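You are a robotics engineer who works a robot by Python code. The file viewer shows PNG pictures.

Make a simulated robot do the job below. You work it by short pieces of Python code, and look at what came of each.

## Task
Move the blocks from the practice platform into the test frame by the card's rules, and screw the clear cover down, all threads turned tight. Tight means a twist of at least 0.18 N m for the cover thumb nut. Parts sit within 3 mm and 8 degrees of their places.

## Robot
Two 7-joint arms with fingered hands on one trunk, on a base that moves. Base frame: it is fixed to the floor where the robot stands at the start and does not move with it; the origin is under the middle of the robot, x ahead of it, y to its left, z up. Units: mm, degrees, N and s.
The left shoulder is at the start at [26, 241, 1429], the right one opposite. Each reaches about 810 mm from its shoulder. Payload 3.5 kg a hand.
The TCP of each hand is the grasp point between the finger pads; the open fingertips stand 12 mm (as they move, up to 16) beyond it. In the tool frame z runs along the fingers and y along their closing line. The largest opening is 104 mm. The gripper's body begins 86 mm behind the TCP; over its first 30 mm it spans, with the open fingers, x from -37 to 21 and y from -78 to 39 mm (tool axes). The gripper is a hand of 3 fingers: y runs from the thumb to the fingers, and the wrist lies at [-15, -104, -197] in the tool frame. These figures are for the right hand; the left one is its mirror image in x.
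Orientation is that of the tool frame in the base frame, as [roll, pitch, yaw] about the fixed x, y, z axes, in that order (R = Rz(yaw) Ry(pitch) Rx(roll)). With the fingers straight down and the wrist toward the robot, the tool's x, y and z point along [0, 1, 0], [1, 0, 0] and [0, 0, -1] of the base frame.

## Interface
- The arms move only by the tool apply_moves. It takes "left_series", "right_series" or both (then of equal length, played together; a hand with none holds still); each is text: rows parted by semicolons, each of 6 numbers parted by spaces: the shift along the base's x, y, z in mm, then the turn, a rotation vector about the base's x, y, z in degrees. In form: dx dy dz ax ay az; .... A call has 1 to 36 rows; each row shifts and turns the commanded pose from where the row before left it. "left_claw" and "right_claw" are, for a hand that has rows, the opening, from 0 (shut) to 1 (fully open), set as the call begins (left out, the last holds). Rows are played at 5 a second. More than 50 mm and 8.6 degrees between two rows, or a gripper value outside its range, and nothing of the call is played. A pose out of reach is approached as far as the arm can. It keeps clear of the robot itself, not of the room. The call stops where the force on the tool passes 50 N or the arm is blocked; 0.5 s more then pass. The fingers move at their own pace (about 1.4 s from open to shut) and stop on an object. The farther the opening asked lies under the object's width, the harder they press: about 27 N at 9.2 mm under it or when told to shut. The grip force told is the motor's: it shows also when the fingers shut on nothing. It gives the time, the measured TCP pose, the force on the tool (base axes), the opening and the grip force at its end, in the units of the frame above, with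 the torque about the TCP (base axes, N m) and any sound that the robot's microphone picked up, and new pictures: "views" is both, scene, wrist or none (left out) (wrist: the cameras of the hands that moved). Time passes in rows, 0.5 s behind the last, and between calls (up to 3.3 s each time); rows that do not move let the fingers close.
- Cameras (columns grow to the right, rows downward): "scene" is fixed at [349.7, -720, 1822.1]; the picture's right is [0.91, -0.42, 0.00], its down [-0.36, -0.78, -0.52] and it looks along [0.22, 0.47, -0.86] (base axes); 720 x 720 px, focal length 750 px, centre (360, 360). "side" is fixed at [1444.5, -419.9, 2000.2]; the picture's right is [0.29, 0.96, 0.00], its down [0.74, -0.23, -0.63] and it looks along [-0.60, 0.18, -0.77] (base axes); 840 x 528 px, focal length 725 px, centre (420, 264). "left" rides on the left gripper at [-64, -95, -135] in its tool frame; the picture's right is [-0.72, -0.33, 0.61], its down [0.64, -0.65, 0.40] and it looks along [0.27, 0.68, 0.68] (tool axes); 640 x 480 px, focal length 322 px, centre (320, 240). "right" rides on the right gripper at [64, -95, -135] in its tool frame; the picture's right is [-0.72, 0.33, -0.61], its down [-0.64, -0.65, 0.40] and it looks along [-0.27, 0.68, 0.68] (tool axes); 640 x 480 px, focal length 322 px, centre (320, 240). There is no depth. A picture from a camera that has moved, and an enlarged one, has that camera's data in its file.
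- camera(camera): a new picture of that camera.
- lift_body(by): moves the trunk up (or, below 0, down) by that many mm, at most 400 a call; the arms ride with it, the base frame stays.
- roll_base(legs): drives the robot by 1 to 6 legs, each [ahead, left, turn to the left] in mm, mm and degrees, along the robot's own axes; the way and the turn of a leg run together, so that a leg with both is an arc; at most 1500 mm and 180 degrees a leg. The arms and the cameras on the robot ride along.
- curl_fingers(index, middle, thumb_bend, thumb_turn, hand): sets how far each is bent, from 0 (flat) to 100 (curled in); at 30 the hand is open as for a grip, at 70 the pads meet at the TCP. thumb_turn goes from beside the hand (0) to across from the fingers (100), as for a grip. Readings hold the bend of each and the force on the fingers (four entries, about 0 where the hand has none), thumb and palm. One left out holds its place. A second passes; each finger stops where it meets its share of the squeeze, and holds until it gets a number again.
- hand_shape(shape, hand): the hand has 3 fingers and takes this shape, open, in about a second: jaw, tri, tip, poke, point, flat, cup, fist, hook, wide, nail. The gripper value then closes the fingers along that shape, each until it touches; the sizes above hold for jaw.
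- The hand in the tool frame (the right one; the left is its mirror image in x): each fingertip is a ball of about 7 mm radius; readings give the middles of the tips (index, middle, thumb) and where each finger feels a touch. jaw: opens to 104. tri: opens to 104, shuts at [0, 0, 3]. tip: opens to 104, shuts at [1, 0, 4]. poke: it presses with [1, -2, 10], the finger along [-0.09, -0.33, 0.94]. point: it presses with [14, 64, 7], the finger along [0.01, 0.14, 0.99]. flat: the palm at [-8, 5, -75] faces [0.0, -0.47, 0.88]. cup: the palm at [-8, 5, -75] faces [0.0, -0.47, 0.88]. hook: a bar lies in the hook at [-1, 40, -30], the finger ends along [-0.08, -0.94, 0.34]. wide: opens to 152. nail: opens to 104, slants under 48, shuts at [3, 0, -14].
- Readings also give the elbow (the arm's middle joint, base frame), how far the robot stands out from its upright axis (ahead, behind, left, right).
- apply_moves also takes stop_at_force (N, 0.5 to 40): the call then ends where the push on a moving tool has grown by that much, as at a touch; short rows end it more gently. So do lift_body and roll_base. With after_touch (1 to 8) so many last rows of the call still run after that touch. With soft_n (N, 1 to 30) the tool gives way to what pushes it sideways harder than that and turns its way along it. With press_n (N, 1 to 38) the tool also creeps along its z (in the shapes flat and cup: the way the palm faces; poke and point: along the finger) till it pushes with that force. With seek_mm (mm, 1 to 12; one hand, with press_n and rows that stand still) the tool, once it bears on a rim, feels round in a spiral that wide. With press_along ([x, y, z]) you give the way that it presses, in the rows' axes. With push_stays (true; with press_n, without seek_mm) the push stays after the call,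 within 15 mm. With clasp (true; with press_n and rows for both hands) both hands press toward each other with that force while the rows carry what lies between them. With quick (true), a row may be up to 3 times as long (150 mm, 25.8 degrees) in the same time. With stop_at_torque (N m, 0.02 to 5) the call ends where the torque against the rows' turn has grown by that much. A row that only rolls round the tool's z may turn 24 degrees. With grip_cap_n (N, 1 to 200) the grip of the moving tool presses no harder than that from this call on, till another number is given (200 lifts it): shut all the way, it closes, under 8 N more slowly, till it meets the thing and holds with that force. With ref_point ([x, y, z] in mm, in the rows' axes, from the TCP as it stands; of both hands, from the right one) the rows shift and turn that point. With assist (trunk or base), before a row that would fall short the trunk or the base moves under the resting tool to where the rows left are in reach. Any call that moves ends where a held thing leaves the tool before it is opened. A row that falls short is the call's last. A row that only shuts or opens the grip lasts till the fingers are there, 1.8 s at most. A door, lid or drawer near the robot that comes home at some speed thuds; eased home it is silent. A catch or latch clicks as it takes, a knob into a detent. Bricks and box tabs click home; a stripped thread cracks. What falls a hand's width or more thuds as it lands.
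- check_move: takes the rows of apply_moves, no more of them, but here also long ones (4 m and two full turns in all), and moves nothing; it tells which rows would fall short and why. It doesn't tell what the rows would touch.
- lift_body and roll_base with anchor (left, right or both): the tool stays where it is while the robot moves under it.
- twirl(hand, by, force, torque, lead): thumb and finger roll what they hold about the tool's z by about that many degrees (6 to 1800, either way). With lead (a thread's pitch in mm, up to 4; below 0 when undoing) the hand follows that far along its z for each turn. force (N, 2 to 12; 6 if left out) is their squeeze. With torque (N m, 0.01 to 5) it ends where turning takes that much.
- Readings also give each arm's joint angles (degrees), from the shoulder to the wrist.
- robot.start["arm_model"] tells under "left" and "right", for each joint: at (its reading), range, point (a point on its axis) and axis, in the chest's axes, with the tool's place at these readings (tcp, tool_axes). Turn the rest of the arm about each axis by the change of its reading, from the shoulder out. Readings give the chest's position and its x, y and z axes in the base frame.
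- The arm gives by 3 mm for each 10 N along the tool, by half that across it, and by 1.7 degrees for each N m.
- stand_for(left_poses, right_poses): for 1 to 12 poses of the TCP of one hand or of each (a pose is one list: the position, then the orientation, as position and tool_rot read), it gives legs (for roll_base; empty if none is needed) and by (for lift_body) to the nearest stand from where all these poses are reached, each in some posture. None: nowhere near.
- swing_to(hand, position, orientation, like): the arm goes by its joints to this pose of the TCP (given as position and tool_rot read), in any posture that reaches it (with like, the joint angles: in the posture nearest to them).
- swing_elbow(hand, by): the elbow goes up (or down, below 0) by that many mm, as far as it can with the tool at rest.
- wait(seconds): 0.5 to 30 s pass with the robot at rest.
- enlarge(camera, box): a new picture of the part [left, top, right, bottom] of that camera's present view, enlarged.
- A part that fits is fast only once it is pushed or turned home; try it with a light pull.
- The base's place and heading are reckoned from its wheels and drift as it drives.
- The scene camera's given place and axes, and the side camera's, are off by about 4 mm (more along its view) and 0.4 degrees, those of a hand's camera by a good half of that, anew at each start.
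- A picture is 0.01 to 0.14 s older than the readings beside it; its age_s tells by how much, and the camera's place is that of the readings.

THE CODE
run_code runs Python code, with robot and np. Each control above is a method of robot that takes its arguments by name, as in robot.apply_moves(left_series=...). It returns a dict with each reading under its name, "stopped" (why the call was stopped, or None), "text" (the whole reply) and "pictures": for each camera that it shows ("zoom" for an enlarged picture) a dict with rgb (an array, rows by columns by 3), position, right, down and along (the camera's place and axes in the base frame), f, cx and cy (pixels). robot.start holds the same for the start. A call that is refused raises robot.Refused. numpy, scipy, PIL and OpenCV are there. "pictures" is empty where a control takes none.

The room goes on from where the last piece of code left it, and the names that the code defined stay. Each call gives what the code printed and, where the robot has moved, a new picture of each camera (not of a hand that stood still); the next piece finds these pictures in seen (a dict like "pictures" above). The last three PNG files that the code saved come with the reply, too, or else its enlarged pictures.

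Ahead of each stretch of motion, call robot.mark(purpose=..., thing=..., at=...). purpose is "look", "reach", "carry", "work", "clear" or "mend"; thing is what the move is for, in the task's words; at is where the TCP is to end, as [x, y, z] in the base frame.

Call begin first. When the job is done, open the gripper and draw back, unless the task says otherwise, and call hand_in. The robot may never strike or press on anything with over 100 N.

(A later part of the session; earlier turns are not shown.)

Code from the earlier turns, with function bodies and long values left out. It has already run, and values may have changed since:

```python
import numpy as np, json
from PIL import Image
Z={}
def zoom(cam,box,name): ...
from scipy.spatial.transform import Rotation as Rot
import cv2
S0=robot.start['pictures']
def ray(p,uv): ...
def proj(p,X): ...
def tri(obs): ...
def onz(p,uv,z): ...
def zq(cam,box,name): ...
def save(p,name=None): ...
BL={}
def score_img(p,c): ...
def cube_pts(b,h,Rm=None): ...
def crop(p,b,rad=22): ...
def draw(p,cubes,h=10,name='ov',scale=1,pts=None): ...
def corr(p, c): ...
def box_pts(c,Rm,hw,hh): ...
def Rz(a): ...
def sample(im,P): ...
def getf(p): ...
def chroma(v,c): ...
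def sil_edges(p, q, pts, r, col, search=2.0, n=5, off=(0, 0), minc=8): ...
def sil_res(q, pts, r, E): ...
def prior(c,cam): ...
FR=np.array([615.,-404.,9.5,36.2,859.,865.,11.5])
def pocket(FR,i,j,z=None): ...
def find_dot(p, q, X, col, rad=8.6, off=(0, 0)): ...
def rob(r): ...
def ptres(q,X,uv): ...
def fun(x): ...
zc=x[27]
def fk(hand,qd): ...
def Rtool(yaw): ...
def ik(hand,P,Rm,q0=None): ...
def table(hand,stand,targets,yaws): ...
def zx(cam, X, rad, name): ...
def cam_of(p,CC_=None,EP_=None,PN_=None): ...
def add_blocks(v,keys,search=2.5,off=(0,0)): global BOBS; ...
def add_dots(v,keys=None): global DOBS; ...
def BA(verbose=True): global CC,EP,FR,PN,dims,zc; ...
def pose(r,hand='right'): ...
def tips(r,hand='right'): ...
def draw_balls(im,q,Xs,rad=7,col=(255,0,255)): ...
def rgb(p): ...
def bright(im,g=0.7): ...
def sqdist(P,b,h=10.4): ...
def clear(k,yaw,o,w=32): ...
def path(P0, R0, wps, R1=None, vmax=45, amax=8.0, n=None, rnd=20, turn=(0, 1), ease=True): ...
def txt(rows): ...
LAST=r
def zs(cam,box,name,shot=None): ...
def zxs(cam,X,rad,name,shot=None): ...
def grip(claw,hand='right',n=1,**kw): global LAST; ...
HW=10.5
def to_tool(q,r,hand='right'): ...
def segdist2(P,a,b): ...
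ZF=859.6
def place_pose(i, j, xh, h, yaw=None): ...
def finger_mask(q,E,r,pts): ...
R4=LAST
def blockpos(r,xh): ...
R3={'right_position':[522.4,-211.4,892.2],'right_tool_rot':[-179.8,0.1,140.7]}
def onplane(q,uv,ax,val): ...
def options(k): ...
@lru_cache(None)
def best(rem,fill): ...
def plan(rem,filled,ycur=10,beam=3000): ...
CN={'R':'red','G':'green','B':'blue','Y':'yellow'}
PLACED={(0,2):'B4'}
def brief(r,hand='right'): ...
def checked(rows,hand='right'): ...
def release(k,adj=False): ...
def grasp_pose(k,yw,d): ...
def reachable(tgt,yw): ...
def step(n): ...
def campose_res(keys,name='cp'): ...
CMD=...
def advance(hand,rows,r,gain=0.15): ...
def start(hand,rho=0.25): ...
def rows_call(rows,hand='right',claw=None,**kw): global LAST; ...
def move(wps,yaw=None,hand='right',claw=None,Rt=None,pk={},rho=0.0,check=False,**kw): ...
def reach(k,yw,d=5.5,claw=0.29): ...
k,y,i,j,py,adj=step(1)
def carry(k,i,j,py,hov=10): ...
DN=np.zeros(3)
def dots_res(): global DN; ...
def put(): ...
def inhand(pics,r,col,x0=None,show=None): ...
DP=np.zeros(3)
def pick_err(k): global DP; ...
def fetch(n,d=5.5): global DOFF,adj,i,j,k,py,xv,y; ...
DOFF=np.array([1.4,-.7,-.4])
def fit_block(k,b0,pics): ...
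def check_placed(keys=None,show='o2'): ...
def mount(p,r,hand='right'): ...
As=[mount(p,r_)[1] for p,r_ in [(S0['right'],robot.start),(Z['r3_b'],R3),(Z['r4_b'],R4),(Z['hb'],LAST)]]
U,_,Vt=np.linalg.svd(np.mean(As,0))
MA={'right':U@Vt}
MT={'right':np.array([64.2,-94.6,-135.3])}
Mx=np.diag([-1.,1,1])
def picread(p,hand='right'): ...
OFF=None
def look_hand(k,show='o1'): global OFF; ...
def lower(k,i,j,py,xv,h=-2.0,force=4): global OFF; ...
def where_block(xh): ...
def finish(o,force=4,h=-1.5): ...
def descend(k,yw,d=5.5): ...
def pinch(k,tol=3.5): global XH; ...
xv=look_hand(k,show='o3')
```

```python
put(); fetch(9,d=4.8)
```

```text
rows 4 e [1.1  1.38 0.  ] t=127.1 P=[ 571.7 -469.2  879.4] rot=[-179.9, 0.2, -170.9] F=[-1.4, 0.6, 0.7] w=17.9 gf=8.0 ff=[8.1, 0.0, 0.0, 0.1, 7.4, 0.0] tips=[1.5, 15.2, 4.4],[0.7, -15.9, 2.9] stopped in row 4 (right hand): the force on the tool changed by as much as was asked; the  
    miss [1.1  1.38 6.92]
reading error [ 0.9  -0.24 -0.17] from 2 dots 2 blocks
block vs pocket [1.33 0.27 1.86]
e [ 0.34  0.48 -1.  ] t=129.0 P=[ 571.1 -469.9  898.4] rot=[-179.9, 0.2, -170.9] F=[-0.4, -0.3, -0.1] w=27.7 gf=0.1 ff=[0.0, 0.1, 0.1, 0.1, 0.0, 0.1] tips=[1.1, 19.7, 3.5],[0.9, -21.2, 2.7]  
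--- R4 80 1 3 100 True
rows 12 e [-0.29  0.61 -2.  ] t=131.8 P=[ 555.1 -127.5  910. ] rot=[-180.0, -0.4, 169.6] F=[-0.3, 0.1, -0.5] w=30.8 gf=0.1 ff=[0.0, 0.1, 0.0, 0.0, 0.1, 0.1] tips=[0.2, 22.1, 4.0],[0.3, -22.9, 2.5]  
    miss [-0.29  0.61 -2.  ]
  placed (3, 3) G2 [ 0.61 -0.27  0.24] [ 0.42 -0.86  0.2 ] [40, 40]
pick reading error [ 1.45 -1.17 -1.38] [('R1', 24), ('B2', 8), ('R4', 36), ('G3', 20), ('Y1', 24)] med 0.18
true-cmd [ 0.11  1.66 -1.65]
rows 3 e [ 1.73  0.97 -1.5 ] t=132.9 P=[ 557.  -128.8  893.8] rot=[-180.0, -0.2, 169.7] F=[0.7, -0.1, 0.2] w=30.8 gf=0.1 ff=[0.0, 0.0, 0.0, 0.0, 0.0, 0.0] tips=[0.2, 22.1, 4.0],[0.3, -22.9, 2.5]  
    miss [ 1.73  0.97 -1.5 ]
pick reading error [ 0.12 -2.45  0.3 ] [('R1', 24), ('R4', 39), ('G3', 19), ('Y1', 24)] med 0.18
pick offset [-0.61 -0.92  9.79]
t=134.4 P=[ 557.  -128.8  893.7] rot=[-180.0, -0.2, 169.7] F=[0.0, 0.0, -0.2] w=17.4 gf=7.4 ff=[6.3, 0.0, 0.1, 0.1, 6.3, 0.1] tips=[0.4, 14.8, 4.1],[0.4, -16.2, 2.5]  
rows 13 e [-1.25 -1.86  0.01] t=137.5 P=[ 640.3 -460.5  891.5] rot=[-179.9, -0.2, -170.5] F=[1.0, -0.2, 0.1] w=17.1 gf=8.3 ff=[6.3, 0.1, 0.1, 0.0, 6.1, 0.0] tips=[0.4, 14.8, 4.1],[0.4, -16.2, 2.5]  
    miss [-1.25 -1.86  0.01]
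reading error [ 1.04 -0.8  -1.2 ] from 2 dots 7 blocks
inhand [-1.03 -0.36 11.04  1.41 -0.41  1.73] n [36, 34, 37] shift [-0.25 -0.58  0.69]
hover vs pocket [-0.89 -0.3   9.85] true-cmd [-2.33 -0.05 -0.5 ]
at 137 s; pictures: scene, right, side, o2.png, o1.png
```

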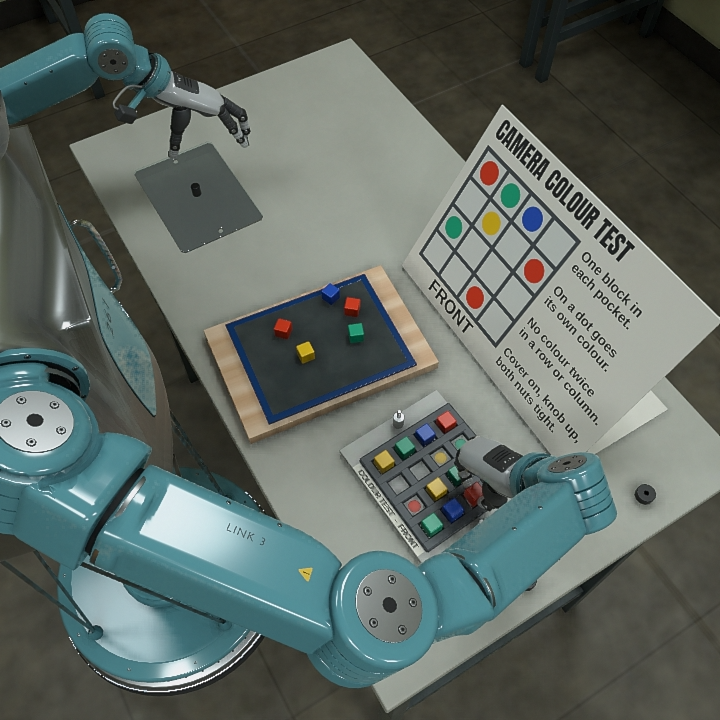

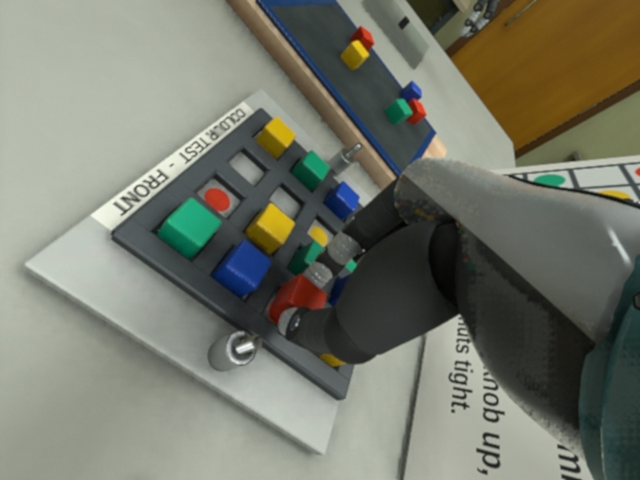

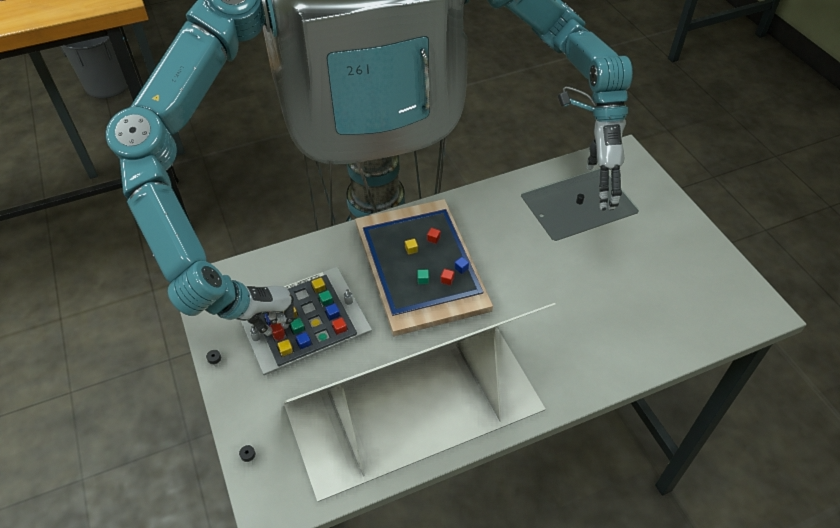

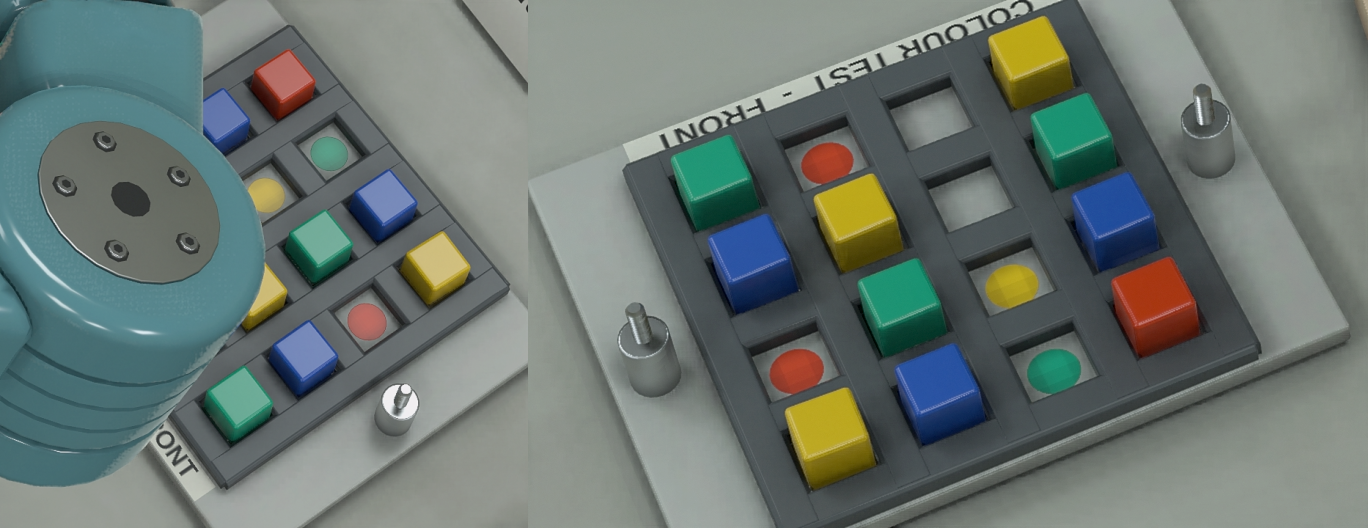

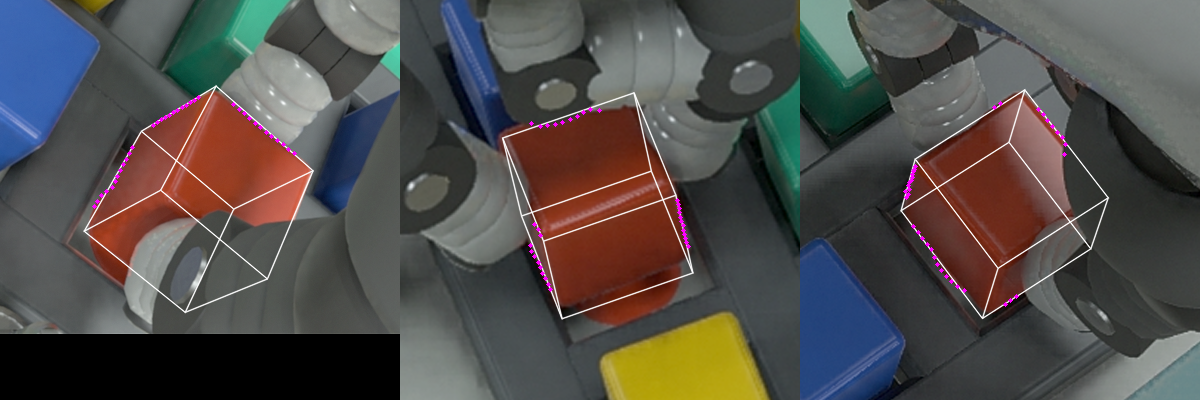

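```python
def finger_mask(q,E,r,pts):
    t=np.array(r['right_fingertips'],float); keep=np.ones(len(E),bool)
    hand=np.linalg.norm(q['position'])<250
    caps=[(t[2]+[0,-2,0],t[2]+[0,-11,-18],9.0),(t[2]+[0,-11,-18],t[2]+[0,-18,-60],13.5)]
    if not hand: caps+=[(t[0]+[0,1.5,0],t[0]+[0,8,-18],9.5),(t[0]+[0,16,-22],t[0]+[0,22,-60],12),(t[0]+[-16,18,-30],t[0]+[-16,22,-70],12),(np.array([-15,28,-33.]),np.array([-14,-2,-29.]),11.5)]
    for a,b,rad in caps:
        ua,ub=proj(q,a),proj(q,b); sc=q['f']/(((a+b)/2-q['position'])@q['along'])
        keep&=segdist2(E[:,2:],ua,ub)>rad*sc
    return keep
xv=look_hand(k,show='o1'); xv[5]*=0.6
o=lower(k,i,j,py,xv,h=1.5,force=3)
T=tips(LAST)[[0,2]].mean(0); p=zxs('side',T,20,'sd_h'); im=bright(rgb(p)); Image.fromarray(cv2.resize(im[100:400,220:620],None,fx=2.4,fy=2.4,interpolation=cv2.INTER_CUBIC)).save('o2.png')
```

```text
reading error [ 1.04 -0.77 -1.23] from 2 dots 7 blocks
inhand [-0.8  -1.02 10.09  1.14 -0.53  0.11] n [36, 21, 35] shift [-0.05 -0.12  0.14]
hover vs pocket [-1.12 -0.98 10.83] true-cmd [-2.33 -0.08 -0.47]
rows 3 e [-0.01  0.27 -1.86] t=138.4 P=[ 642.3 -457.5  880.3] rot=[-179.9, -0.2, -170.6] F=[0.8, -0.2, -0.5] w=17.0 gf=8.2 ff=[6.2, 0.0, 0.0, 0.0, 6.2, 0.0] tips=[0.4, 14.8, 4.1],[0.4, -16.2, 2.5]  
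    miss [-0.01  0.27 -1.86]
reading error [ 0.41 -0.79 -2.66] from 2 dots 5 blocks
block vs pocket [ 0.56 -0.32  1.51]
at 138 s; pictures: scene, right, side, o1.png, o2.png
```

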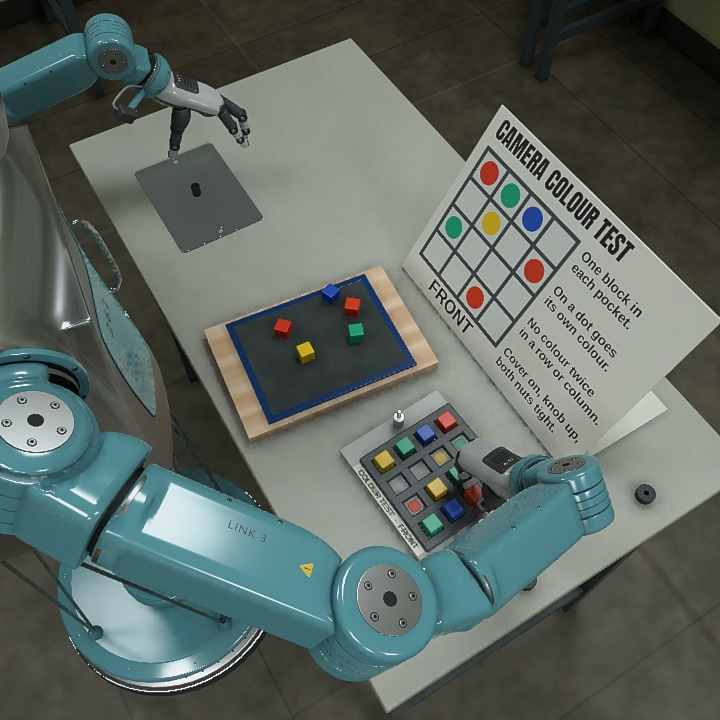

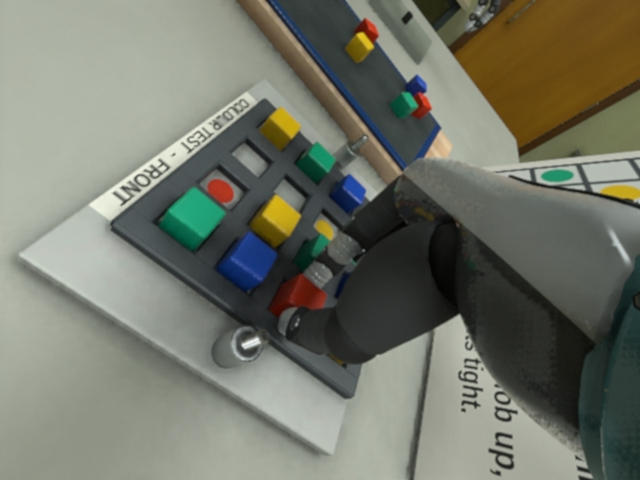

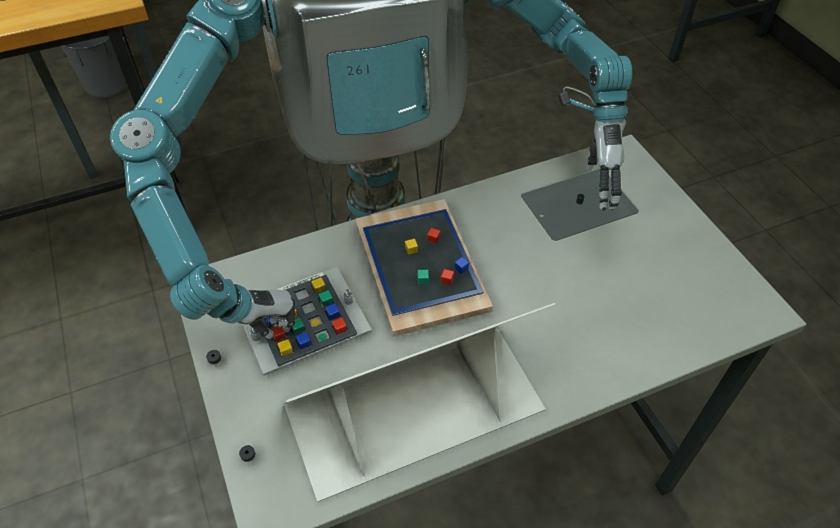

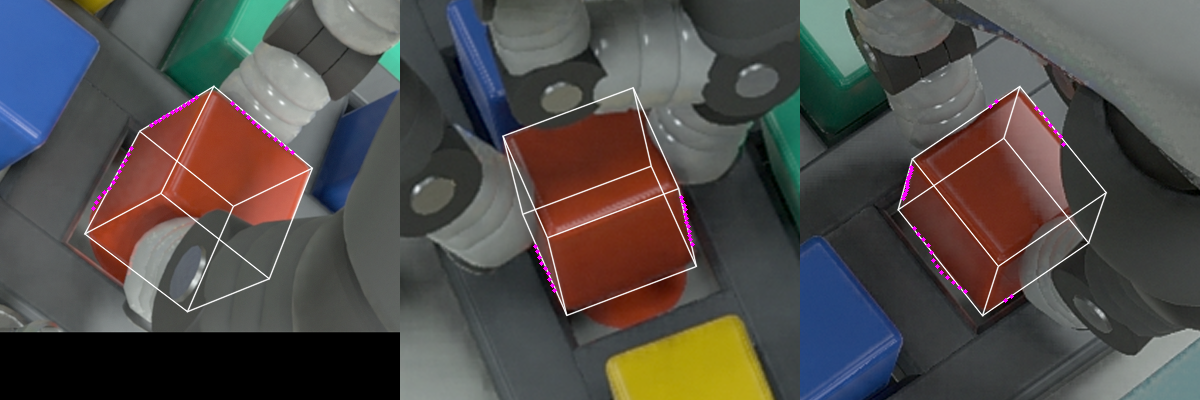

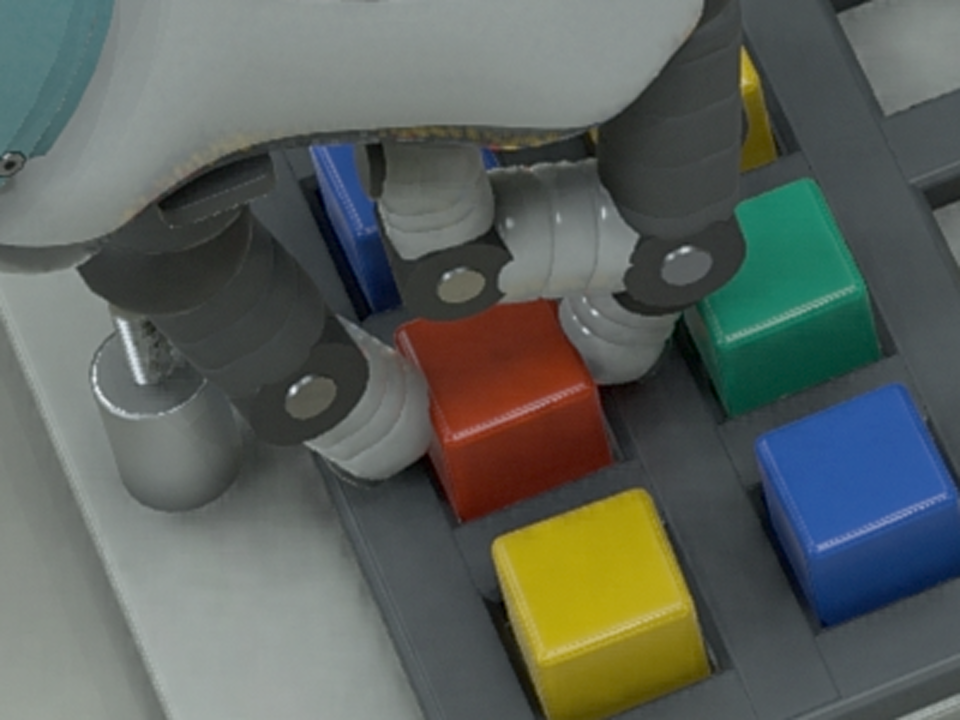

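```python
def release(k,adj=False):
    P,R_=pose(LAST); robot.mark(purpose="clear",thing=CN[k[0]]+" block",at=(P+[0,0,20]).tolist())
    s=-R_[:,1]*(0.6 if adj else 0)
    rows_call([[s[0],s[1],0,0,0,0],[0,0,7,0,0,0],[0,0,13,0,0,0]],claw=0.215 if adj else 0.26)
def put():
    xv[5]*=0.6
    o=lower(k,i,j,py,xv,h=1.2,force=3.5) if adj else lower(k,i,j,py,xv)
    if o[2]>4.0: o=finish(o,h=1.0 if adj else -1.5)
    assert o[2]<4.0
    release(k,adj); PLACED[(i,j)]=k
def fetch(n,d=5.5):
    global k,y,i,j,py,adj,xv,DOFF
    li,lj=list(PLACED)[-1]
    k,y,i,j,py,adj=step(n); print('---',k,round(y),i,j,round(py),adj)
    DOFF=np.array([1.4,-.7,-.8]) if py>50 else np.array([.1,.3,-.8])
    reach(k,y,d); assert check_placed(keys=[(li,lj),(li-1,lj),(li,lj-1)]); pick_err(k); descend(k,y,d); pinch(k); carry(k,i,j,py,hov=12)
    xv=look_hand(k)
release(k,True); PLACED[(i,j)]=k
fetch(10,d=5.2)
```

```text
e [-0.81  0.12  0.12] t=139.9 P=[ 641.6 -458.2  902. ] rot=[-179.8, -0.2, -170.6] F=[-0.1, 0.4, 0.3] w=21.6 gf=0.1 ff=[0.1, 0.0, 0.0, 0.1, 0.1, 0.0] tips=[-0.4, 17.4, 4.0],[0.5, -18.5, 2.7]  
--- R1 48 3 2 10 True
rows 13 e [-1.8   0.59 -0.9 ] t=143.0 P=[ 503.6 -111.3  911.1] rot=[-179.9, 0.3, 137.9] F=[0.2, 0.0, 0.7] w=29.3 gf=0.0 ff=[0.1, 0.0, 0.1, 0.0, 0.1, 0.0] tips=[0.5, 22.1, 4.6],[-0.1, -23.4, 3.3]  
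    miss [-1.8   0.59 -0.9 ]
  placed (1, 2) G4 [0.58 0.63 0.19] [0.19 0.27 0.3 ] [40, 40]
  placed (0, 3) Y2 [ 0.15 -0.05  0.36] [ 0.4  -0.94 -2.48] [40, 40]
  placed (1, 3) R4 [ 0.24 -0.72  0.35] [ 0.03 -0.45  0.17] [40, 40]
pick reading error [ 0.69 -1.59  0.23] [('R1', 36), ('G3', 18), ('Y1', 18)] med 0.28
true-cmd [-1.11  1.69 -1.01]
rows 3 e [-1.11  0.48 -0.16] t=144.0 P=[ 505.4 -113.1  894.1] rot=[-179.9, 0.3, 138.0] F=[0.9, 1.4, 0.3] w=29.3 gf=0.1 ff=[0.0, 0.1, 0.1, 0.1, 0.1, 0.0] tips=[0.5, 22.1, 4.6],[-0.1, -23.4, 3.3]  
    miss [-1.11  0.48 -0.16]
pick reading error [ 0.11 -0.97 -0.29] [('R1', 42), ('G3', 21), ('Y1', 15)] med 0.29
pick offset [ 0.95 -0.83  8.56]
t=145.3 P=[ 505.6 -113.1  894.3] rot=[-179.9, 0.3, 138.0] F=[-0.6, -0.3, -0.6] w=17.6 gf=8.1 ff=[7.2, 0.0, 0.0, 0.0, 7.1, 0.1] tips=[0.6, 14.5, 4.3],[0.0, -16.8, 3.3]  
rows 13 e [-0.11 -0.22 -0.06] t=148.3 P=[ 564.7 -435.9  889.8] rot=[-179.9, 0.0, 99.5] F=[-0.3, -0.3, 0.2] w=17.4 gf=8.2 ff=[6.7, 0.1, 0.1, 0.0, 6.8, 0.1] tips=[0.6, 14.5, 4.3],[0.0, -16.8, 3.3]  
    miss [-0.11 -0.22 -0.06]
reading error [-0.63 -0.69 -2.04] from 1 dots 6 blocks
inhand [ 1.08 -1.69  8.86 -0.72 -0.13  0.51] n [33] shift [0. 0. 0.]
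hover vs pocket [-0.61 -0.05 12.2 ] true-cmd [ 0.13 -0.45  1.3 ]
at 148 s; pictures: scene, right, side, o2.png, o1.png
```

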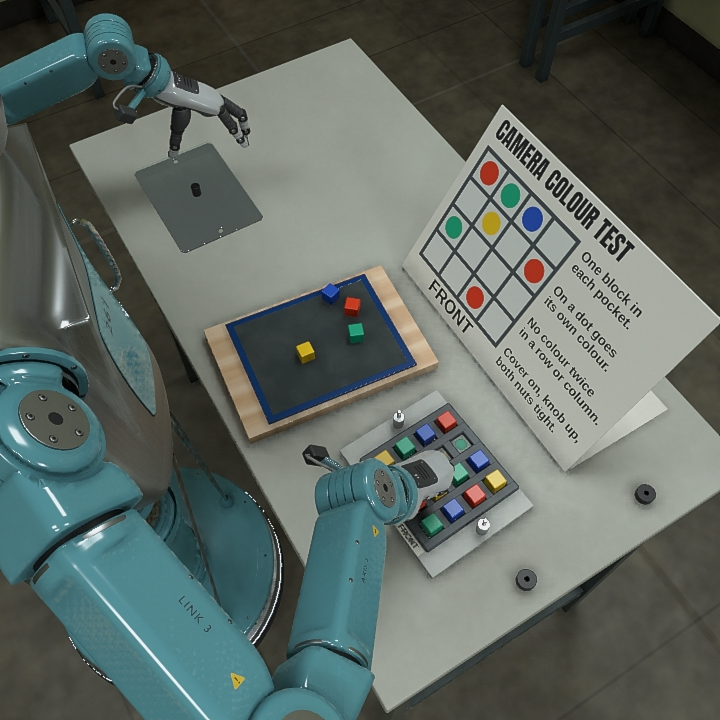

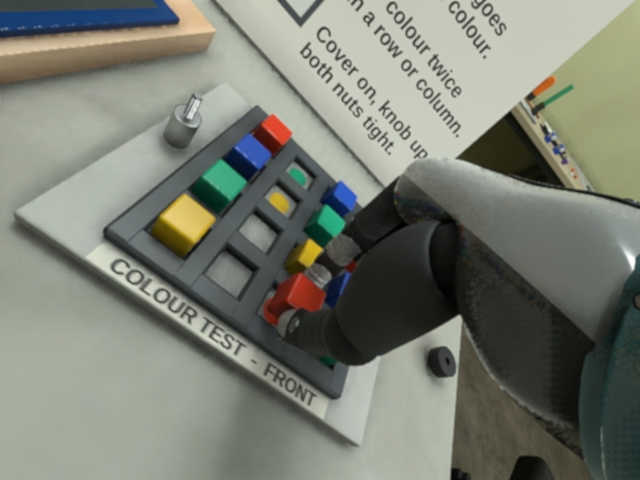

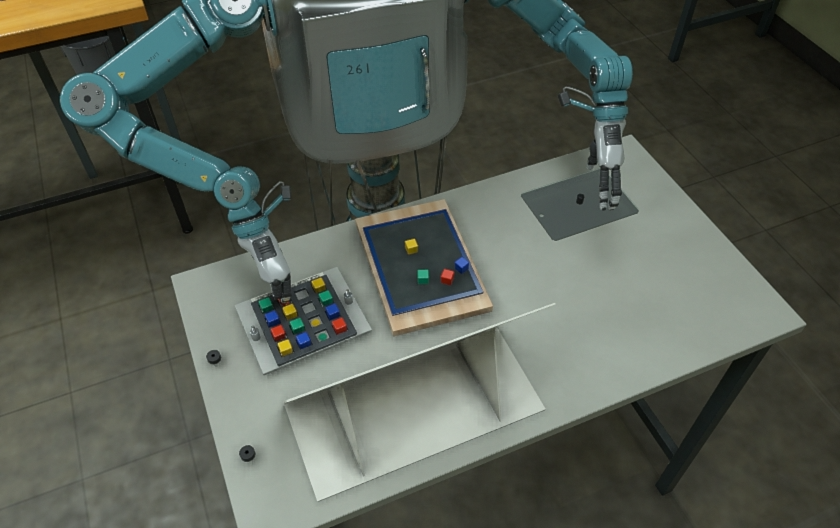

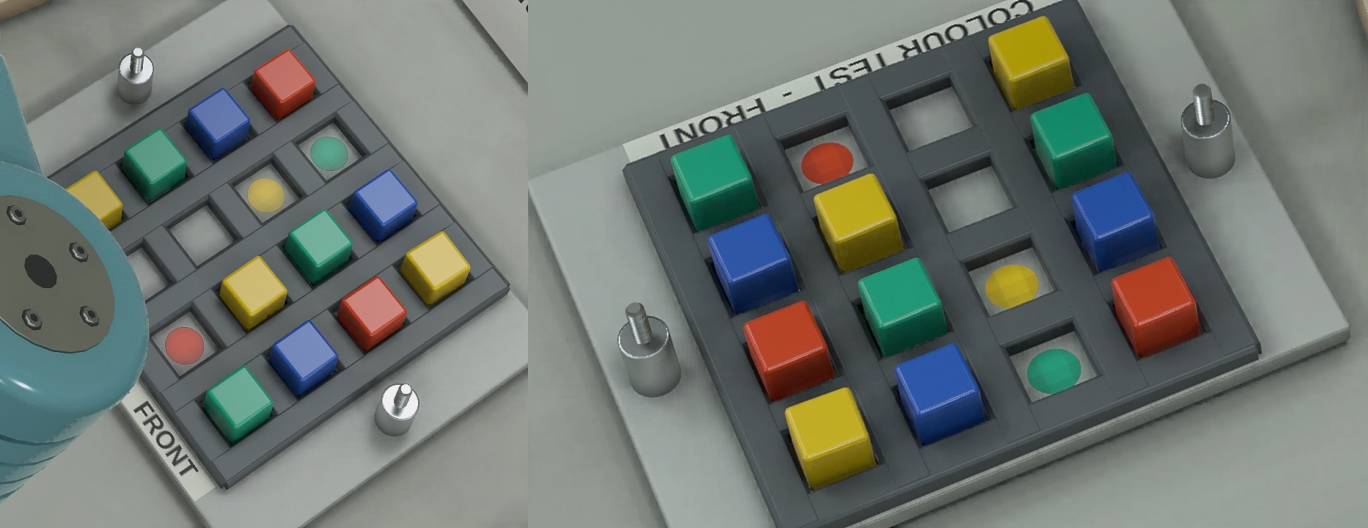

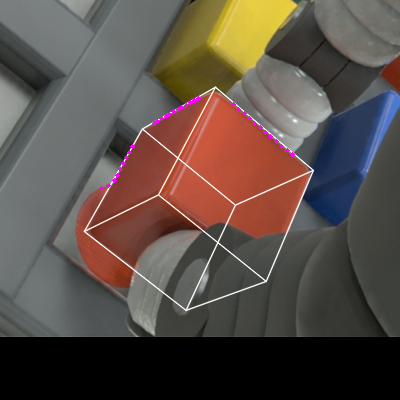

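```python
put(); fetch(11,d=5.5)
```

```text
rows 3 e [1.11 0.27 0.  ] t=149.8 P=[ 566.5 -435.3  878.8] rot=[-179.9, 0.0, 99.6] F=[-0.5, 0.2, 0.3] w=17.2 gf=7.8 ff=[7.9, 0.0, 0.0, 0.0, 7.3, 0.1] tips=[0.6, 14.5, 4.3],[0.0, -16.8, 3.3] stopped in row 3 (right hand): the force on the tool changed by as much as was asked; the  
    miss [ 1.11  0.27 -0.05]
reading error [ 0.06  0.43 -0.55] from 1 dots 5 blocks
block vs pocket [0.01 0.34 0.3 ]
e [-0.16  0.33  0.6 ] t=151.5 P=[ 564.8 -435.3  899.4] rot=[180.0, 0.0, 100.0] F=[0.5, -0.2, -0.3] w=21.8 gf=0.1 ff=[0.0, 0.0, 0.0, 0.0, 0.0, 0.0] tips=[-0.3, 17.9, 4.1],[-0.4, -19.3, 2.8]  
--- G3 -16 0 1 10 False
rows 10 e [ 0.99 -1.12  0.8 ] t=154.0 P=[ 602.6 -166.3  912.8] rot=[-180.0, 0.2, 74.3] F=[-0.2, 0.4, 0.0] w=29.2 gf=0.1 ff=[0.1, 0.1, 0.0, 0.1, 0.0, 0.0] tips=[-0.2, 22.2, 4.4],[-0.5, -22.7, 2.9]  
    miss [ 0.99 -1.12  0.8 ]
  placed (2, 2) Y4 [ 0.75 -0.45  0.31] [ 0.08 -0.47  0.26] [40, 40]
  placed (3, 2) R1 [-0.7   0.12  0.22] [-0.06  0.36  0.2 ] [40, 40]
pick reading error [-1.06 -0.01 -0.62] [('B2', 24), ('R3', 24), ('G3', 41)] med 0.34
true-cmd [ 1.36 -0.12  0.56]
rows 3 e [-0.35  1.75 -0.69] t=155.1 P=[ 599.9 -163.3  891.7] rot=[180.0, 0.1, 73.8] F=[-0.7, 0.4, -0.4] w=29.2 gf=0.0 ff=[0.0, 0.0, 0.1, 0.0, 0.0, 0.0] tips=[-0.2, 22.2, 4.4],[-0.5, -22.7, 2.9]  
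    miss [-0.35  1.75 -0.69]
pick reading error [ 0.05 -0.77 -0.41] [('B2', 23), ('R3', 24), ('G3', 41)] med 0.33
pick offset [0.09 0.39 7.26]
t=156.4 P=[ 600.1 -163.7  891.7] rot=[179.9, 0.1, 73.8] F=[0.1, 0.6, -0.5] w=17.3 gf=8.6 ff=[7.4, 0.0, 0.0, 0.0, 7.5, 0.1] tips=[-0.4, 14.0, 4.2],[-0.2, -17.2, 3.4]  
rows 10 e [-0.04 -1.48 -0.06] t=158.9 P=[ 665.4 -382.6  888.5] rot=[-180.0, -0.1, 99.4] F=[-0.6, 0.0, -0.6] w=17.2 gf=8.1 ff=[7.2, 0.0, 0.0, 0.0, 7.2, 0.1] tips=[-0.4, 14.0, 4.2],[-0.2, -17.2, 3.4]  
    miss [-0.04 -1.48 -0.06]
reading error [-1.06  0.29  0.11] from 1 dots 6 blocks
inhand [ 0.38 -1.59  7.41 -0.91 -0.11  0.09] n [33] shift [0. 0. 0.]
hover vs pocket [-0.46  0.18 11.86] true-cmd [ 0.14 -0.16  0.82]
at 159 s; pictures: scene, right, side, o2.png, o1.png
```

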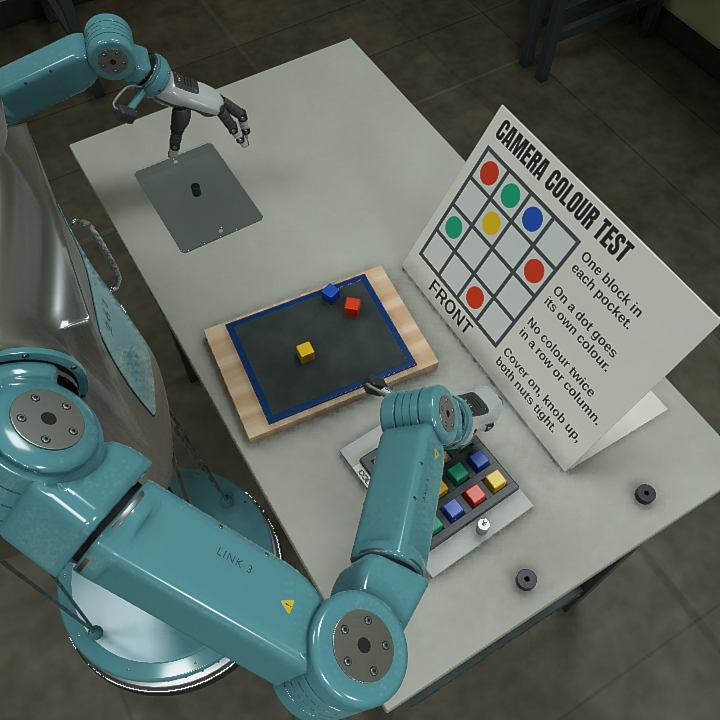

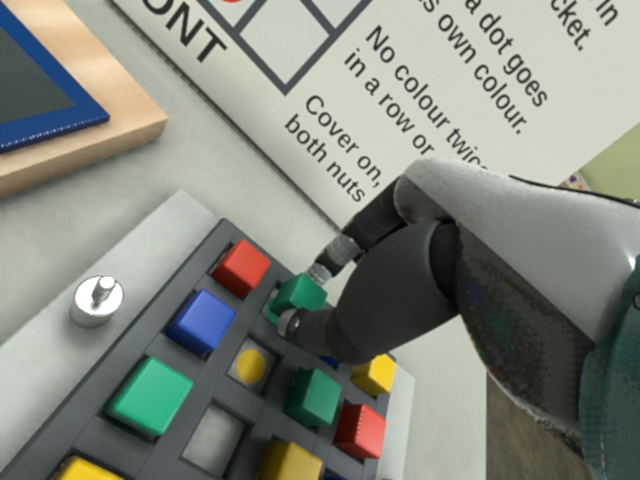

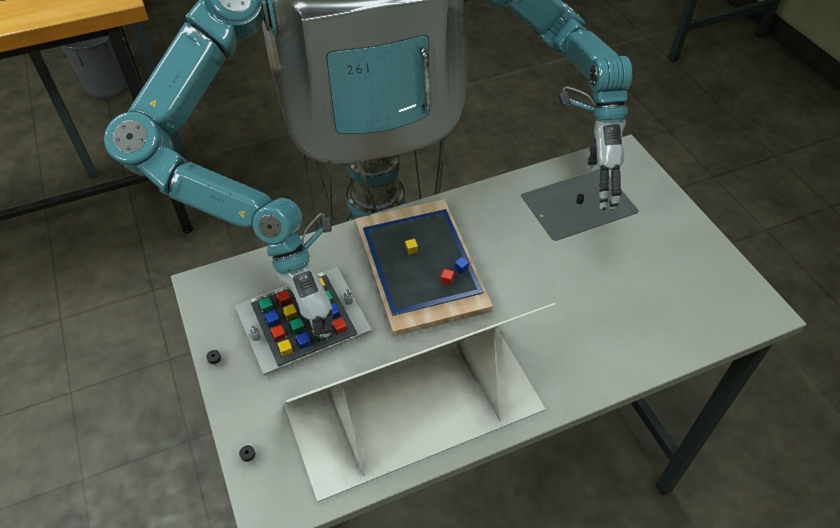

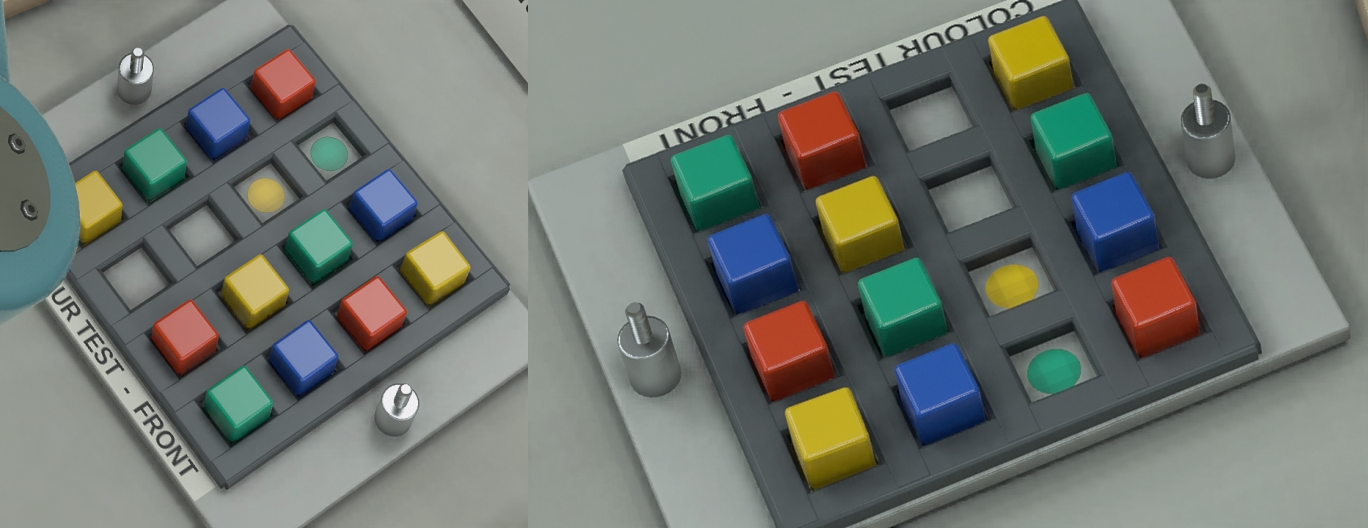

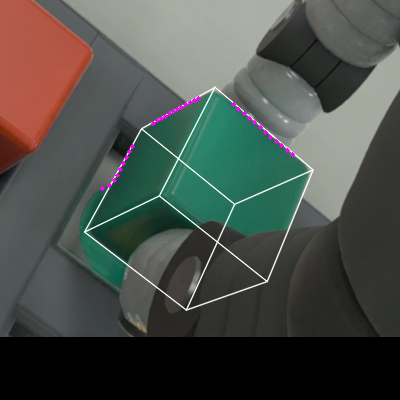

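```python
put(); fetch(12,d=4.6)
```

```text
rows 4 e [0.49 0.24 0.  ] t=160.4 P=[ 666.4 -381.2  880. ] rot=[-179.9, 0.0, 99.8] F=[0.6, 0.6, 1.7] w=17.3 gf=8.0 ff=[8.4, 0.1, 0.0, 0.0, 7.4, 0.0] tips=[-0.4, 14.0, 4.2],[-0.2, -17.2, 3.4] stopped in row 4 (right hand): the force on the tool changed by as much as was asked; the  
    miss [0.49 0.24 5.31]
reading error [0.62 0.1  0.16] from 1 dots 6 blocks
block vs pocket [0.18 0.44 1.69]
e [-1.99  0.2  -0.8 ] t=162.3 P=[ 664.  -381.2  899.2] rot=[-179.9, 0.0, 99.8] F=[-0.3, -1.0, -0.3] w=27.8 gf=0.0 ff=[0.0, 0.0, 0.1, 0.0, 0.0, 0.1] tips=[-0.2, 21.2, 4.3],[0.2, -22.9, 2.5]  
--- Y1 1 1 1 10 True
rows 9 e [ 1.85 -1.73 -1.  ] t=164.6 P=[ 521.8 -166.5  911. ] rot=[-179.9, -0.1, 91.0] F=[-0.1, 1.2, -0.1] w=29.6 gf=0.1 ff=[0.0, 0.1, 0.1, 0.0, 0.1, 0.0] tips=[0.1, 21.8, 4.0],[0.2, -22.9, 2.5]  
    miss [ 1.85 -1.73 -1.  ]
  placed (0, 0) R2 [-0.36 -0.52  0.27] [-0.07  0.25 -0.01] [40, 40]
  placed (0, 1) G3 [-0.55  0.26  0.18] [ 0.17 -0.02  0.88] [40, 40]
pick reading error [-0.59 -0.37 -0.42] [('B2', 18), ('R3', 24), ('Y1', 40)] med 0.22
true-cmd [ 0.72 -1.76 -1.76]
rows 3 e [-0.62 -0.19  0.49] t=165.6 P=[ 518.6 -163.2  896.1] rot=[-179.9, -0.2, 91.0] F=[-0.1, 0.0, 0.0] w=29.6 gf=0.0 ff=[0.0, 0.0, 0.0, 0.1, 0.1, 0.0] tips=[0.1, 21.8, 4.0],[0.2, -22.9, 2.5]  
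    miss [-0.62 -0.19  0.49]
pick reading error [-0.13 -0.27 -0.77] [('B2', 18), ('R3', 24), ('Y1', 38)] med 0.21
pick offset [-1.34  0.13 10.98]
t=166.9 P=[ 518.7 -163.4  896.2] rot=[-179.9, -0.2, 91.0] F=[-0.1, -1.2, 0.3] w=19.8 gf=8.0 ff=[7.0, 0.0, 0.0, 0.0, 7.1, 0.0] tips=[-0.1, 15.4, 4.2],[-0.2, -15.3, 2.8]  
rows 10 e [1.2  1.25 0.82] t=169.4 P=[ 630.8 -384.5  893.1] rot=[179.9, -0.1, 99.4] F=[0.2, -0.1, -0.3] w=18.6 gf=8.6 ff=[6.6, 0.1, 0.0, 0.1, 6.6, 0.1] tips=[-0.1, 15.4, 4.2],[-0.4, -15.7, 2.9]  
    miss [1.2  1.25 0.82]
reading error [0.13 0.66 0.33] from 0 dots 7 blocks
inhand [-1.4  -0.7  10.95 -0.92 -1.16 -0.26] n [36] shift [0. 0. 0.]
hover vs pocket [ 1.69  1.25 11.75] true-cmd [0.97 1.01 0.4 ]
at 169 s; pictures: scene, right, side, o2.png, o1.png
```

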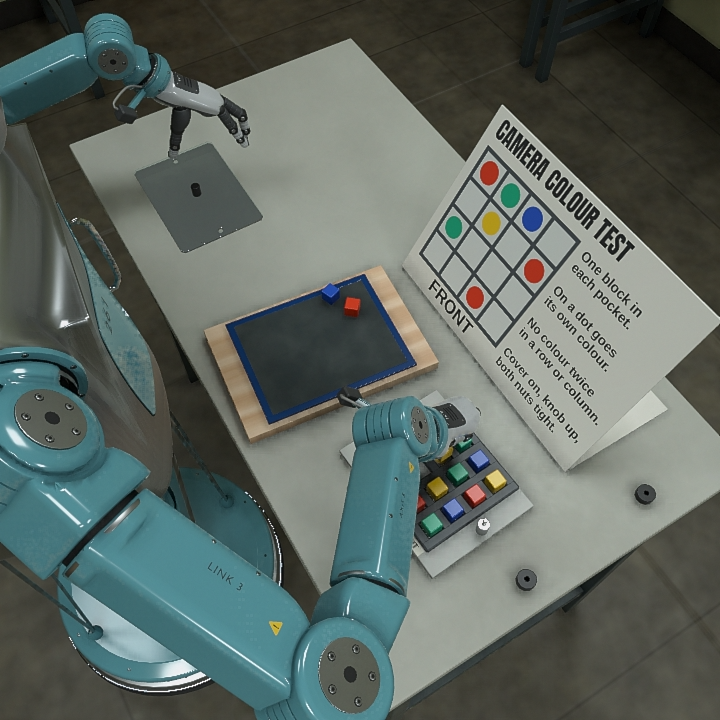

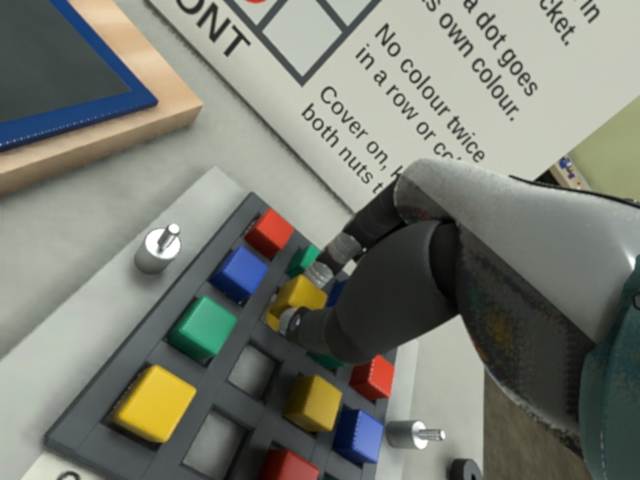

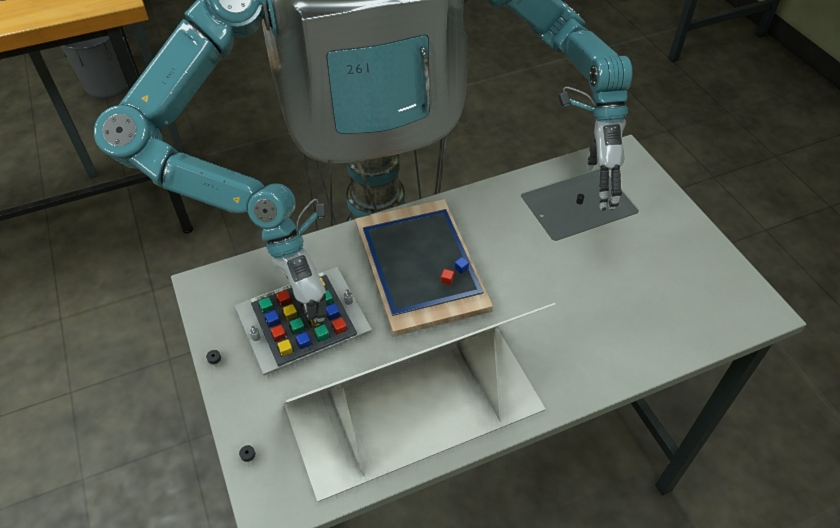

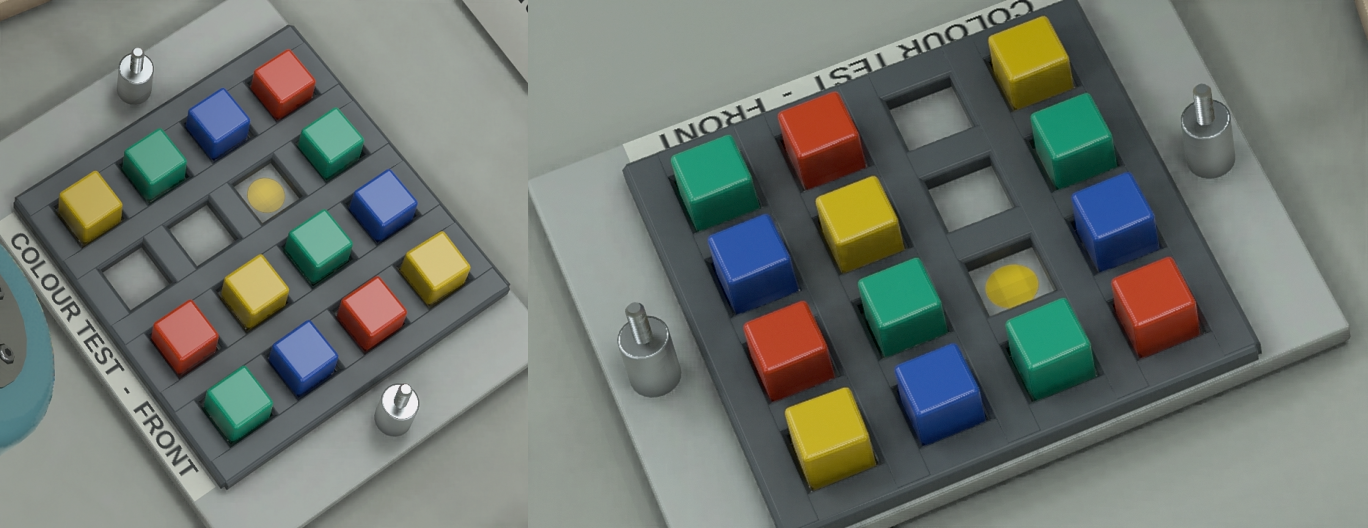

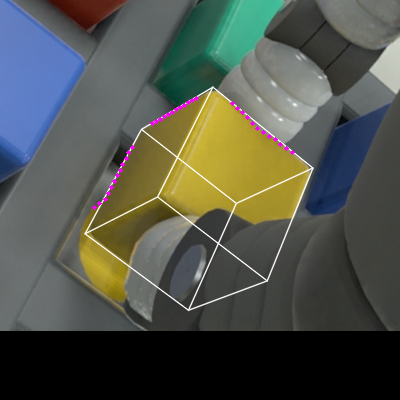

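```python
def soften():
    global OFF
    u=pose(picread(Z['hb']))[0]-DN-CMD['right'][0]; OFF=OFF-0.35*u
soften(); put(); fetch(13,d=5.2)
```

```text
rows 3 e [-0.66 -0.38 -1.  ] t=170.4 P=[ 628.  -387.1  881. ] rot=[179.9, -0.1, 99.3] F=[-0.4, 0.2, 0.5] w=18.6 gf=8.1 ff=[6.5, 0.0, 0.0, 0.0, 6.6, 0.1] tips=[-0.1, 15.4, 4.2],[-0.4, -15.7, 2.9]  
    miss [-0.66 -0.38 -1.  ]
reading error [-1.12  0.36 -0.28] from 0 dots 7 blocks
block vs pocket [ 0.03 -0.14  0.06]
e [-0.37 -0.23  0.15] t=171.6 P=[ 627.6 -387.1  902. ] rot=[179.8, -0.1, 99.3] F=[-0.3, 0.3, -0.1] w=21.5 gf=0.1 ff=[0.2, 0.0, 0.1, 0.0, 0.2, 0.0] tips=[-0.6, 16.8, 3.8],[0.5, -18.2, 1.8]  
--- R3 54 2 1 10 True
rows 9 e [ 0.2   1.91 -0.2 ] t=173.7 P=[ 616.4 -117.   911.8] rot=[180.0, 0.1, 144.2] F=[0.0, 0.4, 0.2] w=31.5 gf=0.1 ff=[0.0, 0.0, 0.0, 0.0, 0.0, 0.0] tips=[-0.2, 21.3, 4.3],[0.2, -23.3, 3.7]  
    miss [ 0.2   1.91 -0.2 ]
  placed (1, 0) B1 [-0.58  0.59  0.2 ] [0.4  0.08 0.43] [40, 40]
  placed (0, 1) G3 [0.71 0.3  0.14] [0.29 0.04 0.26] [40, 40]
  placed (1, 1) Y1 [-4.58 -1.96  3.83] [14.99  1.82  8.76] [40, 40]
Traceback (most recent call last):
  File "code57", line 5, in <module>
    soften(); put(); fetch(13,d=5.2)
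                     ~~~~~^^^^^^^^^^
  File "code54", line 17, in fetch
    reach(k,y,d); assert check_placed(keys=[(li,lj),(li-1,lj),(li,lj-1)]); pick_err(k); descend(k,y,d); pinch(k); carry(k,i,j,py,hov=12)
                         ~~~~~~~~~~~~^^^^^^^^^^^^^^^^^^^^^^^^^^^^^^^^^^^^
AssertionError
at 174 s; pictures: scene, right, side, o2.png
```

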